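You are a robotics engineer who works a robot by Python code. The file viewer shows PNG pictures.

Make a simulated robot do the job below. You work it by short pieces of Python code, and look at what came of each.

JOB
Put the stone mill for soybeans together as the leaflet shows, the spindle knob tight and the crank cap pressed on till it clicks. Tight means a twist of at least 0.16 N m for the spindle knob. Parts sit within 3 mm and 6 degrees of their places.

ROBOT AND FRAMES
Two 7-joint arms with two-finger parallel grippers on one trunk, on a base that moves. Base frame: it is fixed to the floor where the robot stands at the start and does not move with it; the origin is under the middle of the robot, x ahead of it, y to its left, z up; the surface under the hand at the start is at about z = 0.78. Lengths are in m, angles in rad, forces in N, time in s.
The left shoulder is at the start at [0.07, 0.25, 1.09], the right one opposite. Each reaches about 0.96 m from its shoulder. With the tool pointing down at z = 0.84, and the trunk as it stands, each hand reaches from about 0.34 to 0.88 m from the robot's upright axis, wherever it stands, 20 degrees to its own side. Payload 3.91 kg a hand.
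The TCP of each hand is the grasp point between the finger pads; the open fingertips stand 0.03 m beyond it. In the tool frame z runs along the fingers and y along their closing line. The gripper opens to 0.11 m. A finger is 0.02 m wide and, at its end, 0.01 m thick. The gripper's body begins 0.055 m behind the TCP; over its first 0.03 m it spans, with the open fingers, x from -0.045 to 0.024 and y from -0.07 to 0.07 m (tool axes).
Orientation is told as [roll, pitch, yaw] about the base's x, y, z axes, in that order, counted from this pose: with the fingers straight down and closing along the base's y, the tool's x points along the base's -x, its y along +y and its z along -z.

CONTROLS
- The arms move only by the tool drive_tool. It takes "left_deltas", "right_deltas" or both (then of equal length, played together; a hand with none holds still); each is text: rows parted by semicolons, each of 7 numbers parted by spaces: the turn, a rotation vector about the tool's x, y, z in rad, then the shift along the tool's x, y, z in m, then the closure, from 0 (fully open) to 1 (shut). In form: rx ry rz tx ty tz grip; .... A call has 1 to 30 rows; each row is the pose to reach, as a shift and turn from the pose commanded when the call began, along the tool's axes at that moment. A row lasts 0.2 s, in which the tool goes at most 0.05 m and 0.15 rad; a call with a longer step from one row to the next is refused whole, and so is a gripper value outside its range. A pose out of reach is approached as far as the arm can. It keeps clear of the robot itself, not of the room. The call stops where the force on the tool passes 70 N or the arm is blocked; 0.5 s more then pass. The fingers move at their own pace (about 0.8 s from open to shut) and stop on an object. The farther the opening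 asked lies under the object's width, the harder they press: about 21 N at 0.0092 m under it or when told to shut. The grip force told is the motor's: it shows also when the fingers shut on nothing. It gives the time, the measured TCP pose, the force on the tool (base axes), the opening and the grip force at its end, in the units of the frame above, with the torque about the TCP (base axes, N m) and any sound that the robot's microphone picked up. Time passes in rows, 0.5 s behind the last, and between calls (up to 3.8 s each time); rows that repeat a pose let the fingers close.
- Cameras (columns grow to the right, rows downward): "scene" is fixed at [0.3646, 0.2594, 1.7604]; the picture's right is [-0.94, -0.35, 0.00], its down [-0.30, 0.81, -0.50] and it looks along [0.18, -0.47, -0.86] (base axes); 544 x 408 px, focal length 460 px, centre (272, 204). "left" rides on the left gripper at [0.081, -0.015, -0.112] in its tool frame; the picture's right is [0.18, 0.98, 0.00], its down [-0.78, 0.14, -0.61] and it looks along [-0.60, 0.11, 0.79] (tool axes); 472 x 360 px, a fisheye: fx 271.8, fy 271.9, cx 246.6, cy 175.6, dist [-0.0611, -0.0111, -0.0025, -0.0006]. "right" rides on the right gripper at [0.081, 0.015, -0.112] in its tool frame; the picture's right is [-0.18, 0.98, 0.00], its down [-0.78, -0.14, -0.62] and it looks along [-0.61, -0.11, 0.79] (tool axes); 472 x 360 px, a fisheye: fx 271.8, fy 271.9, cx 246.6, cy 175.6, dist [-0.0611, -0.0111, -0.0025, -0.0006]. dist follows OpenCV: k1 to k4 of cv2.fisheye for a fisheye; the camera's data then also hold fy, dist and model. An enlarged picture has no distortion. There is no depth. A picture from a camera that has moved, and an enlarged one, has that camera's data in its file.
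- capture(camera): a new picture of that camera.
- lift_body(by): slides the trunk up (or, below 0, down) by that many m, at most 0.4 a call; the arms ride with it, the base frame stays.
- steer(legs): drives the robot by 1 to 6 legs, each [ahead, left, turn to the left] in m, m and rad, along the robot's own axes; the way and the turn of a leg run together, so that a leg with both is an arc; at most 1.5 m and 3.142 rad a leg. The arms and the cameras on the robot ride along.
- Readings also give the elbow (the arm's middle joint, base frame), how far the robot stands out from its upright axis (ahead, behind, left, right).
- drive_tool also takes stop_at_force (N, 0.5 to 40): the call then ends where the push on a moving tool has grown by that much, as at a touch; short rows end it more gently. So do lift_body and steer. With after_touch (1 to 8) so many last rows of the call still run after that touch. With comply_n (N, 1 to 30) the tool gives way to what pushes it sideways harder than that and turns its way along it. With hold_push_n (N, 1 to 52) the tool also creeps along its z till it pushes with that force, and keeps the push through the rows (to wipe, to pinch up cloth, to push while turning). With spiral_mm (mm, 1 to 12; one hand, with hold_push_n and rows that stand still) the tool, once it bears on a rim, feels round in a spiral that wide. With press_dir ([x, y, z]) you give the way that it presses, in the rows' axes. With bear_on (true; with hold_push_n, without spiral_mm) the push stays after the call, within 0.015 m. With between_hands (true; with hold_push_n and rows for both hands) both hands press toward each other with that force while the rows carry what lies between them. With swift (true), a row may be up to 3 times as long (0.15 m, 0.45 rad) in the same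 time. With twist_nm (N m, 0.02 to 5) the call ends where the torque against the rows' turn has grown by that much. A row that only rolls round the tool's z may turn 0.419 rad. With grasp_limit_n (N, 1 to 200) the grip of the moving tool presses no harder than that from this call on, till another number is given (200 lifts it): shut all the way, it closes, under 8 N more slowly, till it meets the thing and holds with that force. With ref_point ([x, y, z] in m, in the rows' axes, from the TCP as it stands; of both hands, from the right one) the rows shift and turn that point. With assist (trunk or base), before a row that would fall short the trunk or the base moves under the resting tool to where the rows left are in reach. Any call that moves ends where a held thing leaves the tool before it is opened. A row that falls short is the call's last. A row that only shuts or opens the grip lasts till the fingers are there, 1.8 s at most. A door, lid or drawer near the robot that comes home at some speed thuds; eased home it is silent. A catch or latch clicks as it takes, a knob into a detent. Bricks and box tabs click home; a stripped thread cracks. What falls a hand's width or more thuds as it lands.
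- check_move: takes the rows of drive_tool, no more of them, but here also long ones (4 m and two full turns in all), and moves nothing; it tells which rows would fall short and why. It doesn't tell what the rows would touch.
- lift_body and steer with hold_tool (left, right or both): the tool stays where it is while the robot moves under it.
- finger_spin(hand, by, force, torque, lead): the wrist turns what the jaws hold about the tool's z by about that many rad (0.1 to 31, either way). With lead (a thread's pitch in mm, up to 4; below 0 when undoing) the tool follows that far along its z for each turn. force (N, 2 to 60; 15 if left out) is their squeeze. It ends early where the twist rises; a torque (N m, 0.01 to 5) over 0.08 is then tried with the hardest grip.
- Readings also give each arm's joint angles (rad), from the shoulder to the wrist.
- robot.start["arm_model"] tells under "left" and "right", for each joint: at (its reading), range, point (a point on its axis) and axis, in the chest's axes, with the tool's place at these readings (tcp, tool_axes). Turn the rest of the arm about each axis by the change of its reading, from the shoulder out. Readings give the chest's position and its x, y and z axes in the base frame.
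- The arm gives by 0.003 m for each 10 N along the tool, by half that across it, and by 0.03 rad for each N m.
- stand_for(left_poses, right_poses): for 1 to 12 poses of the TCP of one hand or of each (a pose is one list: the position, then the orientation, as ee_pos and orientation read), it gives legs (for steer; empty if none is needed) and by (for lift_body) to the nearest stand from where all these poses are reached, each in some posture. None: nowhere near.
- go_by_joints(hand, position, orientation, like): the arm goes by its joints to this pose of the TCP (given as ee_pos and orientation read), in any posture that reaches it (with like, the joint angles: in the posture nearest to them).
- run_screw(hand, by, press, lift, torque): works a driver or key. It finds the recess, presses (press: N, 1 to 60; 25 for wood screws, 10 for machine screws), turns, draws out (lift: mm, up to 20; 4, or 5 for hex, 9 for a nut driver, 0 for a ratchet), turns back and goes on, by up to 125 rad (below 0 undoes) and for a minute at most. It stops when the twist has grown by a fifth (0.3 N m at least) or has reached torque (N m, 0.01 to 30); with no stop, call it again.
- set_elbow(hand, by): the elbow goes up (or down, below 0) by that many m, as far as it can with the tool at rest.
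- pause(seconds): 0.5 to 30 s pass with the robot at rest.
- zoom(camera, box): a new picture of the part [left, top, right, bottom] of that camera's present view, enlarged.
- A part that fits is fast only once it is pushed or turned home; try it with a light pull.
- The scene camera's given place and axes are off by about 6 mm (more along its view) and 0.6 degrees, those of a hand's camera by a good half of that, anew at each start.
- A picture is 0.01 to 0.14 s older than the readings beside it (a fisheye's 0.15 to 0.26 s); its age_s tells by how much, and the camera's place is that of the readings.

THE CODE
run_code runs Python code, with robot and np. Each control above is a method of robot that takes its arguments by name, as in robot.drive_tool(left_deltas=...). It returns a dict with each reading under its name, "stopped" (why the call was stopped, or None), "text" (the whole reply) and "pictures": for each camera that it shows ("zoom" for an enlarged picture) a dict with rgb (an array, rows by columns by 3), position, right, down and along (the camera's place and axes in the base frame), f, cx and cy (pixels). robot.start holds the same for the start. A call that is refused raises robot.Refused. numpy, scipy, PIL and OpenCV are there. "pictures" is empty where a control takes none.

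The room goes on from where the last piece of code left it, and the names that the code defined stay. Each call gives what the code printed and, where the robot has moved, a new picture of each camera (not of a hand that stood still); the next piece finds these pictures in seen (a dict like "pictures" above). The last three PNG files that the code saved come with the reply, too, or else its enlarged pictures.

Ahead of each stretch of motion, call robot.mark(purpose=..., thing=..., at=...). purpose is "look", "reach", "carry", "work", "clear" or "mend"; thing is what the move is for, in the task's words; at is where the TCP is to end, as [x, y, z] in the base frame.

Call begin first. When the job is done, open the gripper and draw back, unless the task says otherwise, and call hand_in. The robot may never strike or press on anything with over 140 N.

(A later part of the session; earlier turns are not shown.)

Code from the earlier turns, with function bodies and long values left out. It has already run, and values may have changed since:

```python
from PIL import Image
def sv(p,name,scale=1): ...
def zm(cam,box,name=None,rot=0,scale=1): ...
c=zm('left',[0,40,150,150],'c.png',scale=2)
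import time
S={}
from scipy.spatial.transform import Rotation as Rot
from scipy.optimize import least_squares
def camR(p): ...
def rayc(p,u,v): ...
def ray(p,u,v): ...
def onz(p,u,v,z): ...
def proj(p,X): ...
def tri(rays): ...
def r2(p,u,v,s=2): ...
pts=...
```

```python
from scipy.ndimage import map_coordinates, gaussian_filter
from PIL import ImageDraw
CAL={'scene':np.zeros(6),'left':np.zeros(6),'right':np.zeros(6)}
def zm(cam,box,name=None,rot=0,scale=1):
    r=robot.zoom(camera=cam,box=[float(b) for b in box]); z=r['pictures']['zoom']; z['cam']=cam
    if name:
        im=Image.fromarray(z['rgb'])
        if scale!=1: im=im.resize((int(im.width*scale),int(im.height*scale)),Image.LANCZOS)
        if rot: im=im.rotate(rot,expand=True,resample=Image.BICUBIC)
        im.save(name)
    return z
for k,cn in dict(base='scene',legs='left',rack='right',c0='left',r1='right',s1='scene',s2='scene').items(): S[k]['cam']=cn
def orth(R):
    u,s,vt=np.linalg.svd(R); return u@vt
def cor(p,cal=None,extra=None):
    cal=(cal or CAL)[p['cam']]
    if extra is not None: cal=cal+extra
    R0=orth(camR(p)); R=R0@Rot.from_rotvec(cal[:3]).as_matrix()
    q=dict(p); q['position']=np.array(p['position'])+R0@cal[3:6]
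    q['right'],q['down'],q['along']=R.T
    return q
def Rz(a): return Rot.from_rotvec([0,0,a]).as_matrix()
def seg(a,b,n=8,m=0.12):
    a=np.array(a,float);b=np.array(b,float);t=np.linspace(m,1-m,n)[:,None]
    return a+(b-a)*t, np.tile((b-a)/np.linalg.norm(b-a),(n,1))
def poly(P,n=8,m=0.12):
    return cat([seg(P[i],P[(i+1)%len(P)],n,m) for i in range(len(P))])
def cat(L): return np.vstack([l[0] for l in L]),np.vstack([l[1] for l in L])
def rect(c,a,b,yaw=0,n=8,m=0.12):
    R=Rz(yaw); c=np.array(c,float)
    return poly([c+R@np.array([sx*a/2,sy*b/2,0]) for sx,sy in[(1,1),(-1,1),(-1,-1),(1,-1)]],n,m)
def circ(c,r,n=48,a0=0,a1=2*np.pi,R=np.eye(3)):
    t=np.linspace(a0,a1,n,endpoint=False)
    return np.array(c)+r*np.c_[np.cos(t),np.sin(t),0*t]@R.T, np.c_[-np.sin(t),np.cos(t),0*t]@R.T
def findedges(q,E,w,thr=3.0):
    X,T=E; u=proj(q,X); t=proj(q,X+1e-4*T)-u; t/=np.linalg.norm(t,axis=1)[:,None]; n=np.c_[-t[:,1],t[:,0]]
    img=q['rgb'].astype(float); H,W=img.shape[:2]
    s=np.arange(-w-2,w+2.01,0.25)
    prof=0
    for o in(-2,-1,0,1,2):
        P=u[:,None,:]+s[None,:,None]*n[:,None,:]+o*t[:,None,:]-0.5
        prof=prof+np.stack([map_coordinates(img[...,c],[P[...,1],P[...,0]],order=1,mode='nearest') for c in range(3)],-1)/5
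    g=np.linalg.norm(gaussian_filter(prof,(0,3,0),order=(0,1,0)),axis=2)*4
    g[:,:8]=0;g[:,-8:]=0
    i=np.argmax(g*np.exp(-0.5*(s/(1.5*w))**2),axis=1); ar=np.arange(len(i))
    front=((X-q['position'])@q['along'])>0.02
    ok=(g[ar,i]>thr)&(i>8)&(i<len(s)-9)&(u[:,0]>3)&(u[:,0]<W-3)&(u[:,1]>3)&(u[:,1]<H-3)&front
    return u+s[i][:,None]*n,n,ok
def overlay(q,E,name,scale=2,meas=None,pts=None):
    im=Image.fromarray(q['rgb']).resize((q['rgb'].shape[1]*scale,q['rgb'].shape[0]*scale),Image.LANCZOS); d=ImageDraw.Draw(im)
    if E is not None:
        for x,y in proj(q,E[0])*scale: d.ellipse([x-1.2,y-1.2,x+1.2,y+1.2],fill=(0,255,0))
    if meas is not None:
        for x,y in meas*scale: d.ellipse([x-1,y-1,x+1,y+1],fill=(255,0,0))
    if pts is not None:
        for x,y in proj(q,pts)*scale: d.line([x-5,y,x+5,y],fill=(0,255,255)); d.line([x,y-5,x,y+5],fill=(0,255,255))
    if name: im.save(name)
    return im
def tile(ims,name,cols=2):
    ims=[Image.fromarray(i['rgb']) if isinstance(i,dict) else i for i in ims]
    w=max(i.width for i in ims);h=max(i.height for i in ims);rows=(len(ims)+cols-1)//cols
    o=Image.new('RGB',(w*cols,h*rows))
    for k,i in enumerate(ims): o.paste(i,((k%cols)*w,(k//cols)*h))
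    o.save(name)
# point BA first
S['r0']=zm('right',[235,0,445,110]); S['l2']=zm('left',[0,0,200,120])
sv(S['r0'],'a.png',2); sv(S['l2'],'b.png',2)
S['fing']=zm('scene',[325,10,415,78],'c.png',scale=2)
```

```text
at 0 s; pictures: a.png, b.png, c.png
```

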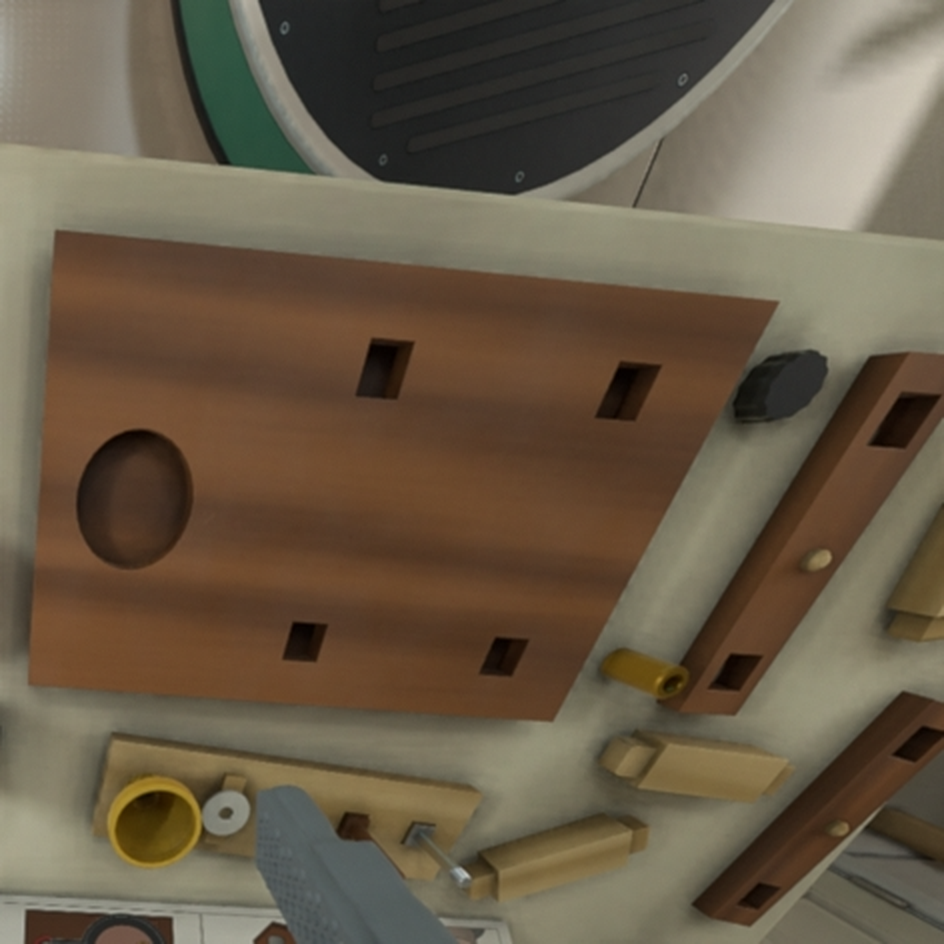

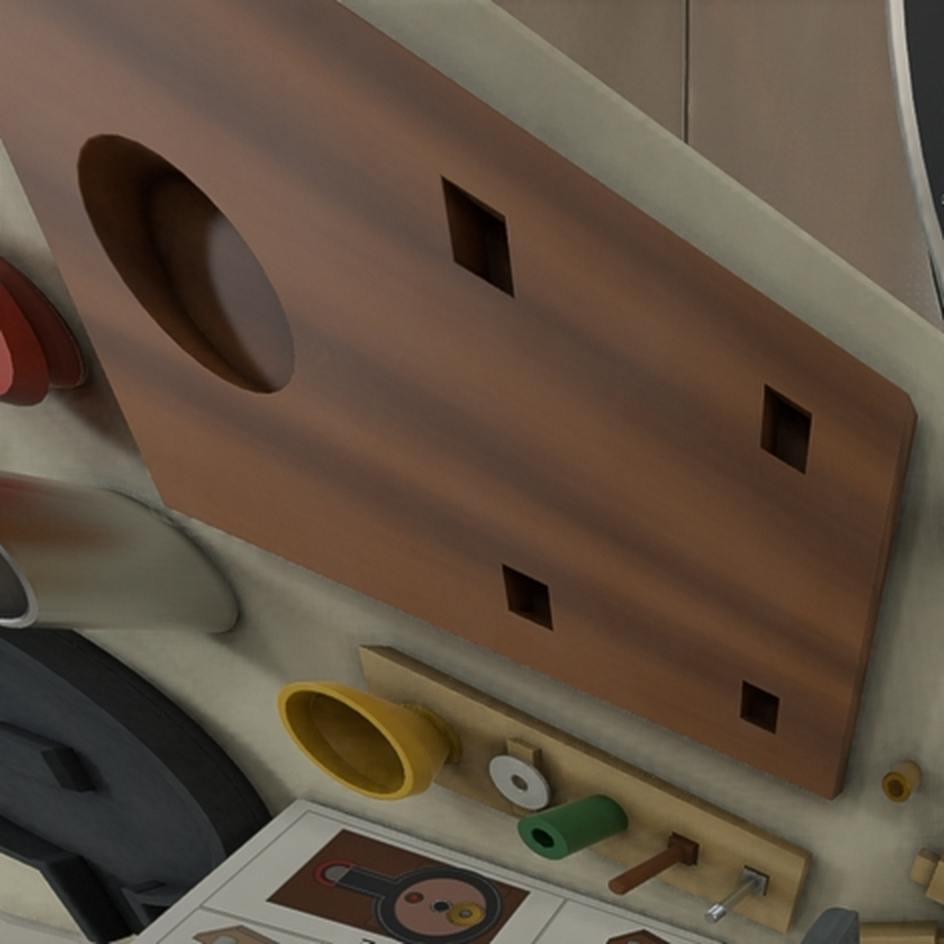

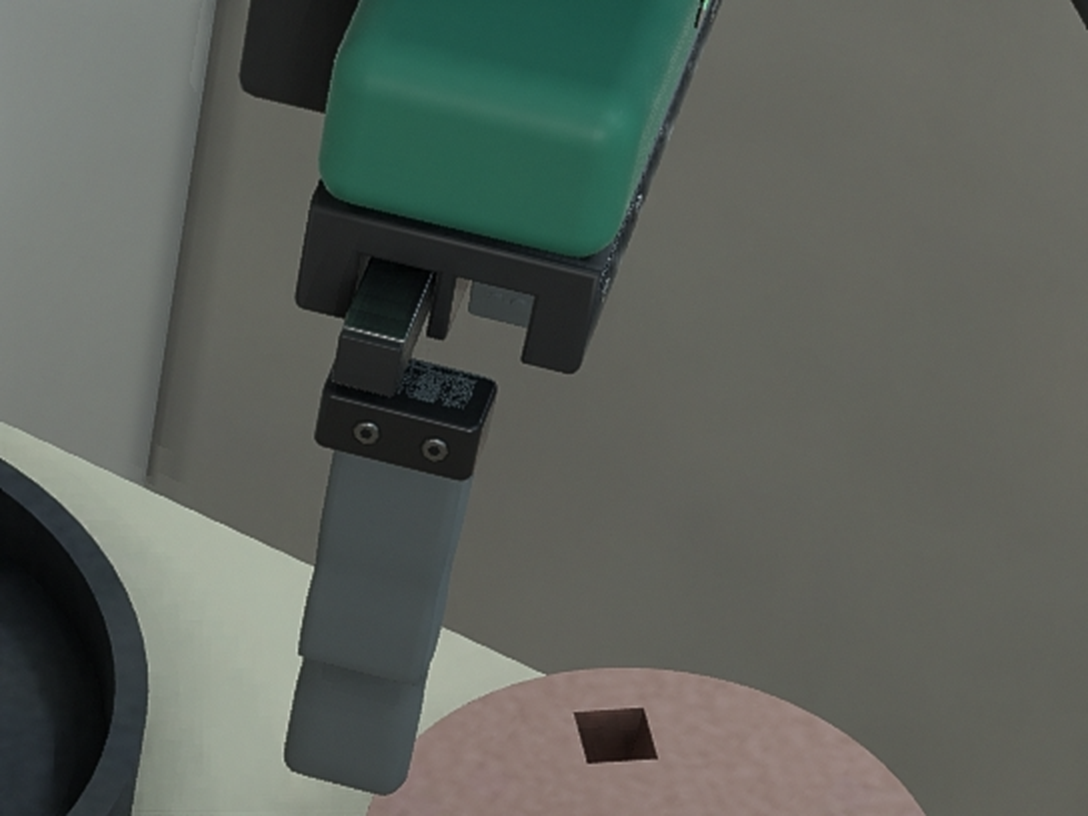

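```python
S['r0']['cam']='right';S['l2']['cam']='left'
# board frame: u axis = long axis toward the pocket, v = left of u (toward far side)
# B=[x,y,z,yaw, u_back,u_front,halfw, hole_u,hole_v,hole_size,pocket_u,pocket_r]; origin= centre of 4 holes
def bp(B,u,v,dz=0): return np.array(B[:3])+Rz(B[3])@np.array([u,v,dz])
def bpts(B):
    return dict(FL=bp(B,-B[4],B[6]),NL=bp(B,-B[4],-B[6]),FR=bp(B,B[5],B[6]),NR=bp(B,B[5],-B[6]),
     hFL=bp(B,-B[7],B[8]),hNL=bp(B,-B[7],-B[8]),hFR=bp(B,B[7],B[8]),hNR=bp(B,B[7],-B[8]),pock=bp(B,B[10],0))
def bedges(B,outer=True):
    P=bpts(B); L=[rect(P[k],B[9],B[9],B[3],5,0.2) for k in('hFL','hNL','hFR','hNR')]+[circ(P['pock'],B[11],32)]
    if outer: L.append(poly([P['FL'],P['NL'],P['NR'],P['FR']],14,0.05))
    return cat(L)
obs={'FL':[('base',165,526),('c0',806,768),('rack',885,333),('legs',43,445),('r0',554,721)],
'NL':[('base',537,762),('c0',874,379),('r0',779,301)],
'FR':[('base',562,32),('c0',157,486),('r0',29,685),('r1',853,482)],
'NR':[('base',910,215),('r0',56,230)],
'hFL':[('base',296,481.5),('c0',731,680),('rack',796,214),('r0',504.5,657)],
'hFR':[('base',444,292),('c0',508,574),('rack',433,188),('r0',305,642)],
'hNL':[('base',530,625),('c0',757,412),('r0',628.5,392)],
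'hNR':[('base',673,422.5),('c0',460,228),('r0',385,369.5)],
'pock':[('base',680,192),('r0',135,500)],
'washer':[('base',271,151),('c0',500,752),('rack',288,499),('r0',226,813)],
'green':[('base',209,151),('c0',521,806)],
'bush':[('base',168,610),('c0',862,757),('legs',144,426),('r0',672,683)],
'spindle_top':[('c0',688,882),('rack',724,626)],
'r1a':[('s2',734,340),('legs',292,467),('r0',735.5,672.5)],
'r1b':[('s2',915,459),('legs',415,139),('r0',904,421)],
'r2a':[('s2',366,374),('legs',403,808),('r0',760,897)],
'us_c':[('s1',772,366),('r1',454,412)],
'us_sq':[('s1',752,291),('r1',401,470)],
'us_f':[('s1',792,438),('r1',509,354)],
'cap':[('s1',1009,534),('r1',403,78)],
'cup':[('s1',469,476),('r1',762,579)],
'str':[('s1',646,603),('r1',742,382)],
}
free=[k for k in obs if k not in bpts(np.zeros(12))]
X0={k:tri([r2(S[n],u,w) for n,u,w in obs[k]])[0] for k in free}
B0=np.array([0.45,-0.28,0.805,-1.85,0.09,0.22,0.095,0.06,0.06,0.02,0.18,0.028])
sig={'scene':np.r_[[0.008]*3,0.005,0.005,0.008],'left':np.r_[[0.0045]*3,[0.0025]*3],'right':np.r_[[0.0045]*3,[0.0025]*3]}
def res(x):
    cal={c:x[6*i:6*i+6] for i,c in enumerate(('scene','left','right'))}; B=x[18:30]
    P=bpts(B); P.update({k:x[30+3*i:33+3*i] for i,k in enumerate(free)})
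    Q={n:cor(S[n],cal) for n in S}
    r=[cal[c]/sig[c] for c in cal]+[(B-B0)/0.3]
    for k,v in obs.items():
        for n,u,w in v: r.append((proj(Q[n],P[k])[0]-[u/2,w/2])/0.5)
    return np.concatenate(r)
x0=np.r_[np.zeros(18),B0,np.concatenate([X0[k] for k in free])]
s=least_squares(res,x0,loss='soft_l1'); x=s.x
print(np.sqrt(np.mean(s.fun**2)),np.abs(s.fun).max())
for i,c in enumerate(('scene','left','right')): CAL[c]=x[6*i:6*i+6].copy(); print(c,CAL[c])
B=x[18:30].copy(); print(B); PT={k:x[30+3*i:33+3*i] for i,k in enumerate(free)}
for k,v in {**bpts(B),**PT}.items(): print(k,v)
print(np.sqrt(np.diag(np.linalg.inv(s.jac.T@s.jac)))[18:30])
```

```text
0.8790002162683317 5.456817762129901
scene [-0.0079 -0.0034 -0.0018 -0.0011  0.0001 -0.0075]
left [-0.0035  0.0052  0.0024 -0.0005 -0.001  -0.0019]
right [ 0.0052 -0.0016  0.0029  0.0007  0.0003  0.0022]
[ 0.4504 -0.2799  0.8043 -1.8197  0.1105  0.2202  0.0949  0.0603  0.0602  0.02    0.1706  0.028 ]
FL [ 0.5696 -0.1963  0.8043]
NL [ 0.3856 -0.1495  0.8043]
FR [ 0.4881 -0.5167  0.8043]
NR [ 0.3042 -0.47    0.8043]
hFL [ 0.5235 -0.2363  0.8043]
hNL [ 0.4069 -0.2067  0.8043]
hFR [ 0.4938 -0.3532  0.8043]
hNR [ 0.3772 -0.3236  0.8043]
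pock [ 0.4084 -0.4452  0.8043]
washer [ 0.5953 -0.3999  0.8047]
green [ 0.6085 -0.3545  0.8564]
bush [ 0.5493 -0.1497  0.8252]
spindle_top [ 0.6437 -0.2613  0.8586]
r1a [ 0.5615 -0.0901  0.7974]
r1b [ 0.4447 -0.0611  0.7971]
r2a [0.7418 0.0002 0.7987]
us_c [ 0.4143 -0.7052  0.8247]
us_sq [ 0.4342 -0.7453  0.8264]
us_f [ 0.3956 -0.6663  0.825 ]
cap [ 0.2929 -0.6769  0.7923]
cup [ 0.5169 -0.5712  0.8514]
str [ 0.4308 -0.5623  0.8153]
[0.0024 0.0019 0.004  0.0035 0.0009 0.0017 0.0008 0.0005 0.0005 0.3    0.0014 0.3   ]
at 0 s; pictures: none, as the robot has not moved
```

```python
def zat(cam,X,half,name=None,scale=2,base=None):
    # zoom centred on the 3D point X, half = half-size in m
    p=base or dict(robot.capture(camera=cam)['pictures'][cam]); p['cam']=cam; q=cor(p)
    X=np.array(X,float); d=X-q['position']; d/=np.linalg.norm(d)
    a=np.cross(q['down'],d); a/=np.linalg.norm(a); b=np.cross(d,a)
    u=proj(q,[X+half*a,X-half*a,X+half*b,X-half*b]); H,W=p['rgb'].shape[:2]
    box=[max(0,u[:,0].min()),max(0,u[:,1].min()),min(W,u[:,0].max()),min(H,u[:,1].max())]
    return zm(cam,box,name,scale=scale)
q=cor(S['legs'])
legc={'A':onz(q,573/2,360/2,0.805),'B':onz(q,718/2,418/2,0.805),'C':onz(q,287/2,600/2,0.805),'D':onz(q,130/2,685/2,0.805)}
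print(legc)
for k in 'ABCD': S['leg'+k]=zat('left',legc[k]-[0,0,0.012],0.07)
tile([S['leg'+k] for k in 'ABCD'],'a.png')
S['legCDr']=zat('right',(legc['C']+legc['D'])/2,0.08,'b.png')
zm('scene',[150,85,200,135],'c.png',rot=-38,scale=2);
```

```text
{'A': array([0.4993, 0.0163, 0.805 ]), 'B': array([0.5087, 0.0841, 0.805 ]), 'C': array([ 0.6207, -0.0847,  0.805 ]), 'D': array([ 0.6814, -0.1596,  0.805 ])}
at 0 s; pictures: a.png, b.png, c.png
```

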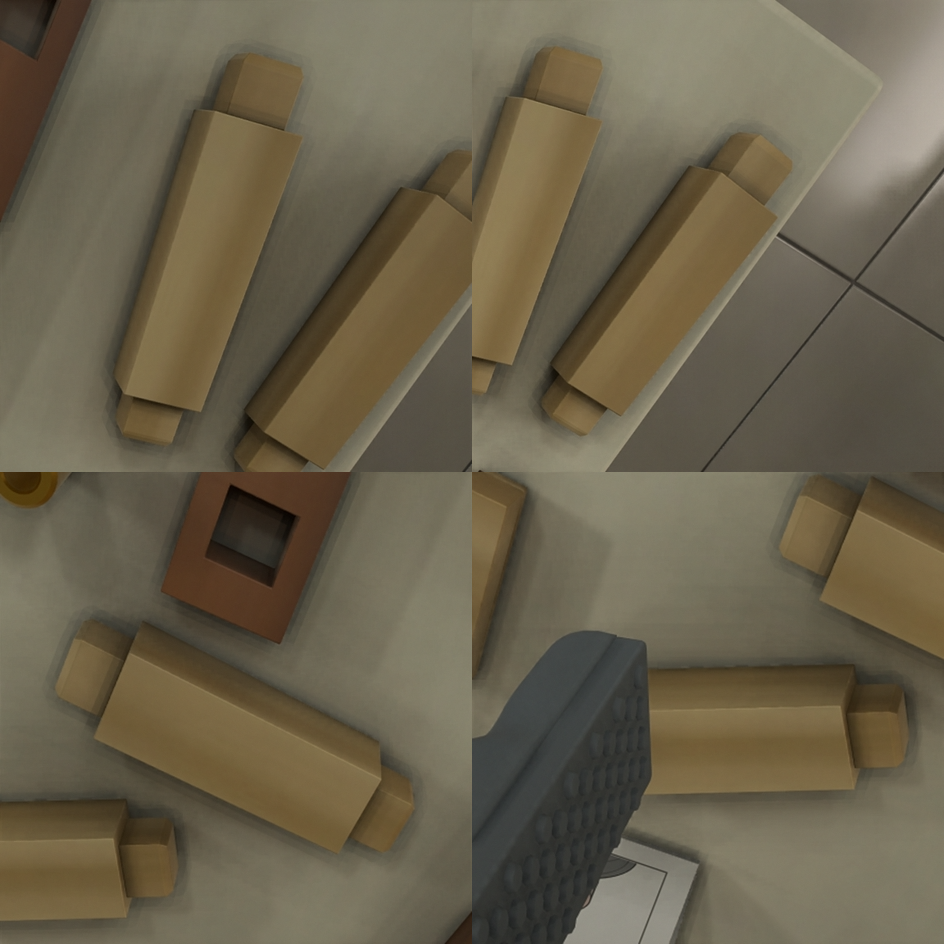

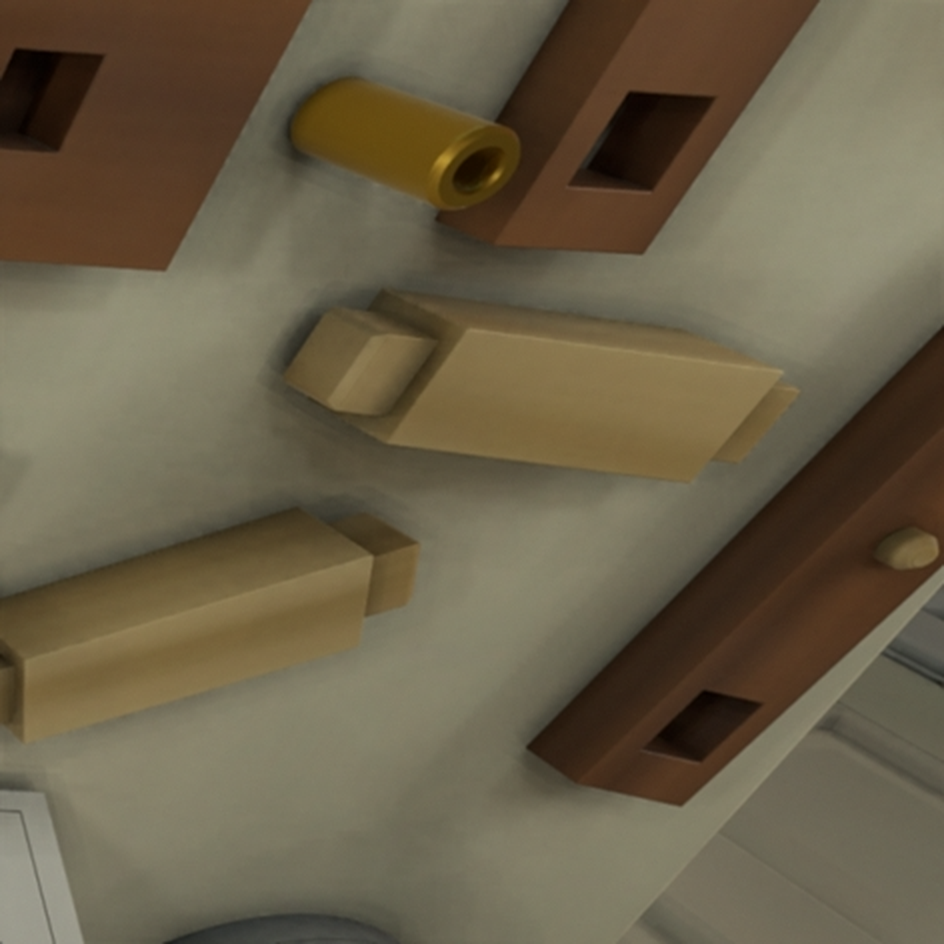

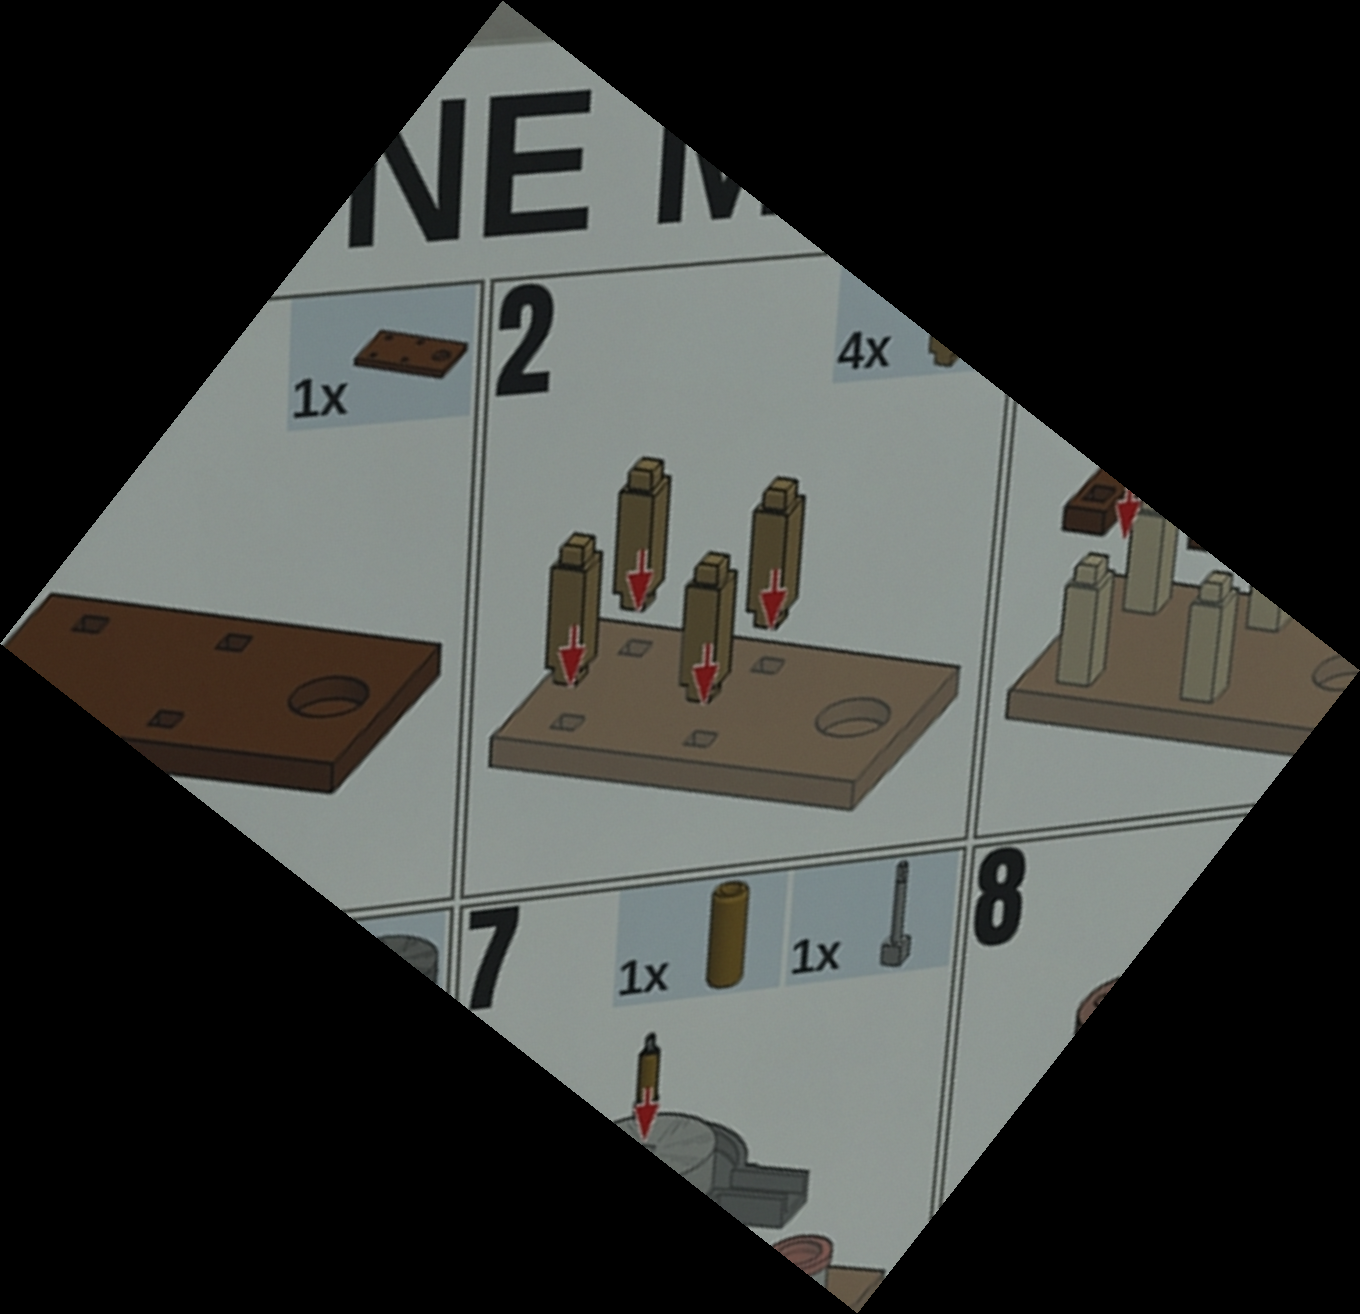

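```python
def T_(n,u,v,s=1): return ray(cor(S[n]),u/s,v/s)
# leg C top corners: left cam tile (offset y 472) & right cam
c1=tri([T_('legC',130,655-472),T_('legCDr',466,328,2)])
c2=tri([T_('legC',95,737-472),T_('legCDr',388,444,2)])
c3=tri([T_('legC',339,853-472),T_('legCDr',690,482,2)])
c4=tri([T_('legC',381,778-472),T_('legCDr',782,370,2)])
cb=tri([T_('legC',143,620-472),T_('legCDr',385,289,2)])
for c_ in(c1,c2,c3,c4,cb):print(c_)
print(np.linalg.norm(c1[0]-c2[0]),np.linalg.norm(c1[0]-c4[0]),np.linalg.norm(c3[0]-c2[0]))
zt=np.mean([c_[0][2] for c_ in(c1,c2,c3,c4)])
for n,P in dict(legA=[(216,112),(303,136),(201,411),(126,395)],legB=[(723-472,174),(777-472,217),(621-472,416),(567-472,381)],legC=[(130,183),(95,265),(339,381),(381,306)]).items():
    W=np.array([onz(cor(S[n]),u,v,zt) for u,v in P]); print(n,W.mean(0),np.linalg.norm(W-np.roll(W,1,0),axis=1), np.arctan2(*(W[2]+W[3]-W[0]-W[1])[[1,0]]))
P=[(369,557),(360,644),(22,742),(23,660)]
W=np.array([onz(cor(S['legCDr']),u/2,v/2,zt) for u,v in P]); print('D',W,W.mean(0),np.linalg.norm(W-np.roll(W,1,0),axis=1), np.arctan2(*(W[2]+W[3]-W[0]-W[1])[[1,0]]))
# tenon tips
for n,P in dict(legA=[(247,54),(303,68),(174,443),(130,435)],legC=[(80,638-472),(55,695-472),(390,853-472),(413,812-472)]).items():
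    print(n,np.array([onz(cor(S[n]),u,v,zt-0.005) for u,v in P]))
# table corners, leaflet corners
sc=dict(robot.start['pictures']['scene']); sc['cam']='scene'; q=cor(sc)
for n,(u,v) in dict(nl=(263,390),nr=(452,105),fr=(275,23),fl=(56,235)).items(): print(n,onz(q,u,v,0.78))
print('leaflet bottom', onz(cor(S['s1']),192/2,494/2,0.78), onz(cor(S['legs']),117/2,757/2,0.78))
print('lower stone',onz(cor(S['s2']),211/2,151/2,0.82))
print('basin boss',onz(cor(S['s1']),298/2,268/2,0.80))
```

```text
(array([ 0.5984, -0.1211,  0.8057]), [0.8, 0.8])
(array([ 0.626 , -0.1301,  0.8068]), [0.2, 0.2])
(array([ 0.6521, -0.0487,  0.8063]), [0.5, 0.5])
(array([ 0.6235, -0.0402,  0.8062]), [0.6, 0.6])
(array([ 0.5976, -0.1211,  0.7779]), [0.2, 0.2])
0.029101805064675215 0.08478587849323768 0.08546035415700193
legA [0.5034 0.017  0.8063] [0.0854 0.0293 0.0851 0.0292] -0.03430247271636155
legB [0.5133 0.0838 0.8063] [0.0851 0.0287 0.0853 0.0307] -0.323825624225803
legC [ 0.6256 -0.0851  0.8063] [0.0848 0.0289 0.0856 0.0298] 1.2648985816390113
D [[ 0.6598 -0.123   0.8063]
 [ 0.6879 -0.1159  0.8063]
 [ 0.7051 -0.2     0.8063]
 [ 0.6765 -0.2062  0.8063]] [ 0.6823 -0.1613  0.8063] [0.0849 0.0291 0.0858 0.0293] -1.3708076253014585
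legA [[0.4451 0.0093 0.8013]
 [0.4451 0.0276 0.8013]
 [0.5605 0.0255 0.8013]
 [0.5606 0.0079 0.8013]]
legC [[ 0.5984 -0.1368  0.8013]
 [ 0.6173 -0.1436  0.8013]
 [ 0.6523 -0.0314  0.8013]
 [ 0.6362 -0.027   0.8013]]
nl [0.4306 0.1446 0.78  ]
nr [ 0.2048 -0.7421  0.78  ]
fr [ 0.7909 -0.8886  0.78  ]
fl [ 1.0166 -0.0034  0.78  ]
leaflet bottom [ 0.6436 -0.5821  0.78  ] [ 0.7472 -0.1728  0.78  ]
lower stone [ 0.8804 -0.0837  0.82  ]
basin boss [ 0.6386 -0.7134  0.8   ]
at 0 s; pictures: none, as the robot has not moved
```

```python
R0=np.diag([-1.,1,-1])
def o2R(o): return Rot.from_euler('xyz',o).as_matrix()@R0
def R2o(R): return Rot.from_matrix(R@R0.T).as_euler('xyz')
def Rtool(az,tilt=0,roll=0):
    """tool z tilted by 'tilt' from straight down toward azimuth az; roll=0: camera side (tool +x) points to az (camera on top); roll=pi: camera beneath/behind"""
    h=np.array([np.cos(az),np.sin(az),0]); up=np.array([0,0,1.])
    z=h*np.sin(tilt)-up*np.cos(tilt); x=h*np.cos(tilt)+up*np.sin(tilt)
    return np.c_[x,np.cross(z,x),z]@Rz(roll)
AM=robot.start['arm_model']
LAST=dict(robot.start)
def chest(r=None):
    r=r or LAST; return np.array(r['chest position']),np.array(r['chest axes']).T
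def fk(h,q,ch=None):
    m=AM[h]; T=np.eye(4); pts=[];axs=[]
    for i in range(7):
        a=np.array(m['axis'][i]);a/=np.linalg.norm(a);p=np.array(m['point'][i])
        pts.append(T[:3,:3]@p+T[:3,3]); axs.append(T[:3,:3]@a)
        R=Rot.from_rotvec(a*(q[i]-m['at'][i])).as_matrix(); M=np.eye(4);M[:3,:3]=R;M[:3,3]=p-R@p; T=T@M
    c,C=ch or chest()
    return c+C@(T[:3,:3]@m['tcp']+T[:3,3]), C@T[:3,:3]@orth(np.array(m['tool_axes']).T), c+np.array(pts)@C.T, np.array(axs)@C.T
def ik(h,p,R,q0,ch=None,it=60,center=0.03):
    q=np.array(q0,float); lo,hi=np.array(AM[h]['range']).T; mid=(lo+hi)/2
    for k in range(it):
        pp,RR,P,A=fk(h,q,ch); e=np.r_[p-pp,0.3*Rot.from_matrix(R@RR.T).as_rotvec()]
        J=np.r_[np.cross(A,pp-P).T,0.3*A.T]
        Ji=J.T@np.linalg.inv(J@J.T+1e-4*np.eye(6))
        u=(q-mid)/((hi-lo)/2); g=-center*u**7*8*(k<it-10)
        dq=Ji@e+(np.eye(7)-Ji@J)@g
        dq*=min(1,0.2/np.abs(dq).max()); q=np.clip(q+dq,lo,hi)
        if np.linalg.norm(e)<1e-4 and np.abs(dq).max()<2e-3: break
    return q,np.linalg.norm(e)
for h in('left','right'):
    p,R,P,A=fk(h,LAST[h+'_joint angles']); print(p,R2o(R),P[3],P[5])
CMD={h:(np.array(LAST[h+'_ee_pos'],float),o2R(LAST[h+'_orientation'])) for h in('left','right')}
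GR={'left':0.,'right':0.}
def rowtxt(h,L,cmd=None):
    p0,Rc=cmd or CMD[h]
    return '; '.join(' '.join('%.5f'%v for v in np.r_[Rot.from_matrix(Rc.T@R).as_rotvec(),Rc.T@(np.array(p)-p0),np.clip(g,0,1)]) for p,R,g in L)
def slerp(Ra,Rb,t): return Ra@Rot.from_rotvec(t*Rot.from_matrix(Ra.T@Rb).as_rotvec()).as_matrix()
def sim(h,L,q=None,start=None,ch=None,verbose=True):
    q=np.array(LAST[h+'_joint angles']) if q is None else q; pa,Ra=start or CMD[h]
    for w in L:
        p,R=np.array(w[0]),w[1]
        n=int(max(np.linalg.norm(p-pa)/0.05,Rot.from_matrix(Ra.T@R).magnitude()/0.2))+1; me=0
        for t in np.arange(1,n+1)/n:
            q,e=ik(h,pa+(p-pa)*t,slerp(Ra,R,t),q,ch,it=25); me=max(me,e)
        if verbose: print(np.round(p,3),np.round(q,2),'err %.3f'%me,'elbow',np.round(fk(h,q,ch)[2][3],2))
        pa,Ra=p,R
    return q
UA=B[3]
d=np.radians
H_=bpts(B)
Rp=Rtool(-1.877,d(42)); Rq=Rtool(UA,d(48),np.pi)
for sgn in(1,-1):
    print('roll',sgn)
    sim('left',[([0.58,-0.05,1.0],Rtool(-1.877+0,d(20),sgn*np.pi/2*0+ -0.9)),([0.6256,-0.0851,0.81],Rp),([0.6,-0.1,0.95],Rp),([0.55,-0.2,0.95],Rp@Rz(sgn*np.pi/2)),(H_['hFR']+[0,0,0.07],Rq)])
```

```text
[ 0.5474 -0.0644  1.0506] [-0.0022 -0.0025  0.0016] [0.4673 0.2813 1.1321] [ 0.5469 -0.064   1.2406]
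[ 0.4517 -0.507   1.1177] [-0.0009 -0.0032 -0.0001] [ 0.1463 -0.6395  1.1438] [ 0.451  -0.5068  1.3077]
roll 1
[ 0.58 -0.05  1.  ] [ 1.82  0.3  -1.68  1.52 -1.11  1.28  0.19] err 0.000 elbow [0.45 0.35 1.18]
[ 0.626 -0.085  0.81 ] [ 1.29  0.26 -1.48  1.26 -1.21  1.08 -1.07] err 0.000 elbow [0.45 0.33 0.98]
[ 0.6  -0.1   0.95] [ 1.47  0.28 -1.42  1.41 -1.16  1.16 -0.85] err 0.000 elbow [0.46 0.34 1.05]
[ 0.55 -0.2   0.95] [ 1.4   0.09 -1.34  1.41 -1.35  1.15 -2.22] err 0.000 elbow [0.47 0.26 1.03]
[ 0.494 -0.353  0.874] [ 1.23 -0.23 -1.38  1.19 -1.56  0.94 -3.  ] err 0.212 elbow [0.44 0.14 0.97]
roll -1
[ 0.58 -0.05  1.  ] [ 1.82  0.3  -1.68  1.52 -1.11  1.28  0.19] err 0.000 elbow [0.45 0.35 1.18]
[ 0.626 -0.085  0.81 ] [ 1.29  0.26 -1.48  1.26 -1.21  1.08 -1.07] err 0.000 elbow [0.45 0.33 0.98]
[ 0.6  -0.1   0.95] [ 1.47  0.28 -1.42  1.41 -1.16  1.16 -0.85] err 0.000 elbow [0.46 0.34 1.05]
[ 0.55 -0.2   0.95] [ 1.57  0.11 -1.57  1.41 -1.12  0.98  0.85] err 0.000 elbow [0.47 0.27 1.09]
[ 0.494 -0.353  0.874] [ 1.51 -0.23 -1.74  1.19 -1.08  0.66  2.47] err 0.000 elbow [0.45 0.14 1.06]
at 0 s; pictures: none, as the robot has not moved
```

```python
PAR={};PRI={};OBS=[]
def par(n,v,s,mean=None):
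    PAR[n]=np.array(v,float).copy(); PRI[n]=(np.array(v if mean is None else mean,float).copy(),np.ones(len(v))*np.array(s,float))
for c_ in('scene','left','right'): par(c_,CAL[c_],sig[c_],np.zeros(6))
POSE_SIG=np.r_[[0.001]*3,[0.0006]*3]
def posekey(p):
    if p['cam']=='scene': return None
    k='pose_%s_%s'%(p['cam'],'_'.join('%.4f'%v for v in np.r_[p['position'],p['along'][:2]]))
    if k not in PAR: par(k,np.zeros(6),POSE_SIG)
    return k
def cq(p,P=None,rigid=False):
    P=P or PAR; k=None if rigid else posekey(p)
    return cor(p,P,None if k is None else P[k])
class Ob: pass
def addobs(p,fn,deps,sigma=1.0,mask=None,rigid=False,tag=''):
    o=Ob(); o.p=p;o.fn=fn;o.sigma=sigma;o.mask=mask;o.rigid=rigid;o.tag=tag;o.pt=False
    k=None if rigid else posekey(p); o.deps=list(deps)+[p['cam']]+([k] if k else []); OBS.append(o); return o
def addpts(p,fn,deps,uv,sigma=0.7,tag=''):
    o=addobs(p,fn,deps,sigma,tag=tag); o.pt=True; o.m=np.atleast_2d(np.array(uv,float)); return o
def measure(o,w):
    if o.pt: return
    q=cq(o.p,rigid=o.rigid); E=o.fn(PAR); o.m,o.n,o.ok=findedges(q,E,w)
    if len(E)>2: pass
    if o.mask is not None: o.ok&=o.mask(o.m) if callable(o.mask) else o.mask
def ores(o,P):
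    q=cq(o.p,P,o.rigid)
    if o.pt: return ((proj(q,o.fn(P))-o.m)/o.sigma).ravel()
    return np.sum((proj(q,o.fn(P)[0][o.ok])-o.m[o.ok])*o.n[o.ok],1)/o.sigma
def solve(obs=None,free=None,it=4,c=1.0):
    obs=OBS if obs is None else obs
    names=free or sorted({d_ for o in obs for d_ in o.deps}); idx={};n=0
    for k in names: idx[k]=np.arange(n,n+len(PAR[k])); n+=len(PAR[k])
    for _ in range(it):
        Hh=np.zeros((n,n));g=np.zeros(n)
        for k in names:
            m,s=PRI[k]; Hh[idx[k],idx[k]]+=1/s**2; g[idx[k]]+=(PAR[k]-m)/s**2
        for o in obs:
            r=ores(o,PAR)
            if len(r)==0: continue
            cols=[];J=[]
            for k in o.deps:
                if k not in idx: continue
                for j in range(len(PAR[k])):
                    old=PAR[k][j]; PAR[k][j]+=1e-5; J.append((ores(o,PAR)-r)/1e-5); PAR[k][j]=old; cols.append(idx[k][j])
            if not cols: continue
            J=np.array(J).T; w=1/(1+(r/c)**2)
            Hh[np.ix_(cols,cols)]+=J.T@(w[:,None]*J); g[cols]+=J.T@(w*r)
        dx=-np.linalg.solve(Hh,g)
        for k in names: PAR[k]+=dx[idx[k]]
    C=np.linalg.inv(Hh)
    for c_ in CAL: CAL[c_]=PAR[c_].copy()
    return {k:np.sqrt(np.diag(C)[idx[k]]) for k in names}
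def fit(obs,free=None,ws=(8,4,2.5),allobs=None):
    for w in ws:
        for o in obs: measure(o,w)
        sd=solve(allobs or obs,free,c=max(1,w/3))
    return sd
def rep(obs):
    for o in obs:
        r=ores(o,PAR)*o.sigma; print(o.tag,o.p['cam'],len(r),'med|r| %.2f'%(np.median(np.abs(r)) if len(r) else -1),end=' | ')
    print()
def show(obs,name,cols=2,scale=1):
    groups={}
    for o in obs: groups.setdefault(id(o.p),[]).append(o)
    ims=[]
    for g in groups.values():
        g=[o for o in g if not o.pt]
        if not g: continue
        q=cq(g[0].p,rigid=g[0].rigid); ims.append(overlay(q,cat([o.fn(PAR) for o in g]),None,scale))
    tile(ims,name,min(cols,len(ims)))
par('B',B[:4],0.05); par('Bd',np.r_[0.11,0.22,0.095,0.06,0.06,0.0205,0.17,0.027],[0.002]*5+[0.002,0.002,0.003])
def Bv(P,n='B'): return np.r_[P[n],P['Bd']]
fB=lambda P:bedges(Bv(P))
# box model: visible edges from a camera position
def boxedges(c,R,half,campos,n=6,m=0.15,skip=None):
    L=[]
    for ax in range(3):
        a1,a2=(ax+1)%3,(ax+2)%3
        for s1 in(1,-1):
            for s2 in(1,-1):
                mid=np.zeros(3);mid[a1]=s1*half[a1];mid[a2]=s2*half[a2]
                e=np.zeros(3);e[ax]=half[ax]
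                L.append(((ax,s1,s2),c+R@(mid-e),c+R@(mid+e),R[:,a1]*s1,R[:,a2]*s2))
    return L
def visible_keys(c,R,half,campos):
    K=[]
    for key,a,b,n1,n2 in boxedges(c,R,half,campos):
        v=campos-(a+b)/2; v/=np.linalg.norm(v)
        if max(v@n1,v@n2)>0.05 : K.append(key)
    return K
def boxE(c,R,half,keys,n=(10,4,4),m=0.15):
    return cat([seg(a,b,n[key[0]],m) for key,a,b,_,_ in boxedges(c,R,half,None) if key in keys])
par('Ld',[0.085,0.029,0.016,0.0195],0.003); par('zT',[0.778],0.005)
for k,v in dict(A=(0.5034,0.017,-0.034),B=(0.5133,0.0838,-0.324),C=(0.6256,-0.0851,1.265),D=(0.6823,-0.1613,-1.371)).items(): par('leg'+k,v,0.05)
def lyingleg(k,p):
    def g(P):
        L=P['Ld']; v=P['leg'+k]; return np.array([v[0],v[1],P['zT'][0]+L[1]/2]),Rz(v[2]),np.array([L[0],L[1],L[1]])/2
    keys=[kk for kk in visible_keys(*g(PAR),cq(p)['position']) if kk[0]==0 or (kk[0]==1 and kk[1]==1)]
    return addobs(p,lambda P:boxE(*g(P),keys),['Ld','zT','leg'+k],tag='leg'+k)
ob0=[addobs(S[n],fB,['B','Bd'],tag=n) for n in('base','r0','l2','rack')]
ob0+=[lyingleg(k,S['leg'+k]) for k in 'ABCD']+[lyingleg(k,S['legCDr']) for k in 'CD']+[lyingleg('A',S['s2'])]
for k in free:
    par('pt_'+k,PT[k],0.1)
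    if k in('r1a','r1b','r2a','us_c','us_sq','us_f','washer','green','bush','cup','str'):
        for n,u,w in obs[k]: addpts(S[n],(lambda k:lambda P:P['pt_'+k])(k),['pt_'+k],[u/2,w/2],tag=k)
t0=time.time(); sd=fit(ob0,allobs=OBS,ws=(5,3,2)); print(time.time()-t0); rep(ob0)
for k in PAR:
    if k in sd: print(k,PAR[k],sd[k])
show(ob0[:4],'a.png'); show(ob0[4:],'b.png',3)
```

```text
3.4801485538482666
base scene 166 med|r| 0.03 | r0 right 167 med|r| 0.04 | l2 left 156 med|r| 0.05 | rack right 64 med|r| 0.03 | legA left 38 med|r| 0.27 | legB left 38 med|r| 0.02 | legC left 38 med|r| 0.25 | legD left 31 med|r| 0.21 | legC right 38 med|r| 0.25 | legD right 38 med|r| 0.25 | legA scene 38 med|r| 0.25 | 
scene [-0.0048 -0.0038 -0.0013  0.0001  0.0018 -0.0053] [0.0024 0.0025 0.0027 0.003  0.0029 0.0038]
left [-0.0001  0.003   0.0006 -0.0014 -0.0012 -0.0012] [0.0019 0.0022 0.0024 0.0019 0.0018 0.0017]
right [ 0.0052 -0.0044  0.0021  0.0014  0.0009  0.0012] [0.002  0.0024 0.0025 0.002  0.0019 0.0018]
B [ 0.4504 -0.2811  0.8057 -1.8213] [0.0018 0.0018 0.0023 0.0028]
Bd [0.1101 0.2202 0.0951 0.0601 0.06   0.0208 0.1702 0.0305] [0.0005 0.0009 0.0004 0.0003 0.0003 0.0001 0.0007 0.0001]
Ld [0.085  0.0298 0.016  0.0195] [0.0004 0.0001 0.003  0.003 ]
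zT [0.778] [0.0024]
legA [ 0.5026  0.0141 -0.0359] [0.002  0.0021 0.0045]
legB [ 0.5124  0.0805 -0.3165] [0.002  0.0023 0.005 ]
legC [ 0.6238 -0.0873  1.2633] [0.0021 0.002  0.0038]
legD [ 0.6815 -0.1629 -1.3662] [0.0022 0.002  0.0045]
pose_right_0.3734_-0.4938_1.2266_0.6046_-0.1079 [ 0.0003 -0.0002  0.0001  0.0001  0.0001  0.0001] [0.001  0.001  0.001  0.0006 0.0006 0.0006]
pose_left_0.4694_-0.0799_1.1582_0.6063_0.1094 [-0.      0.0001  0.     -0.0001 -0.0001 -0.0001] [0.001  0.001  0.001  0.0006 0.0006 0.0006]
pt_washer [ 0.5946 -0.4008  0.8063] [0.0021 0.002  0.0024]
pt_green [ 0.6088 -0.3579  0.8546] [0.0026 0.0043 0.0054]
pt_bush [ 0.5487 -0.1513  0.8262] [0.0019 0.0019 0.0023]
pt_r1a [ 0.5608 -0.0921  0.7982] [0.002  0.002  0.0025]
pt_r1b [ 0.4443 -0.0632  0.7982] [0.0019 0.002  0.0025]
pt_r2a [ 0.7413 -0.002   0.7993] [0.0025 0.0023 0.0026]
pt_us_c [ 0.4139 -0.7055  0.8269] [0.0023 0.0035 0.0036]
pt_us_sq [ 0.4338 -0.7457  0.8284] [0.0024 0.004  0.0041]
pt_us_f [ 0.3953 -0.6665  0.8272] [0.0022 0.003  0.0033]
pt_cup [ 0.5165 -0.5715  0.8536] [0.0022 0.0025 0.0027]
pt_str [ 0.4313 -0.5629  0.8171] [0.0021 0.0024 0.0028]
at 0 s; pictures: a.png, b.png
```

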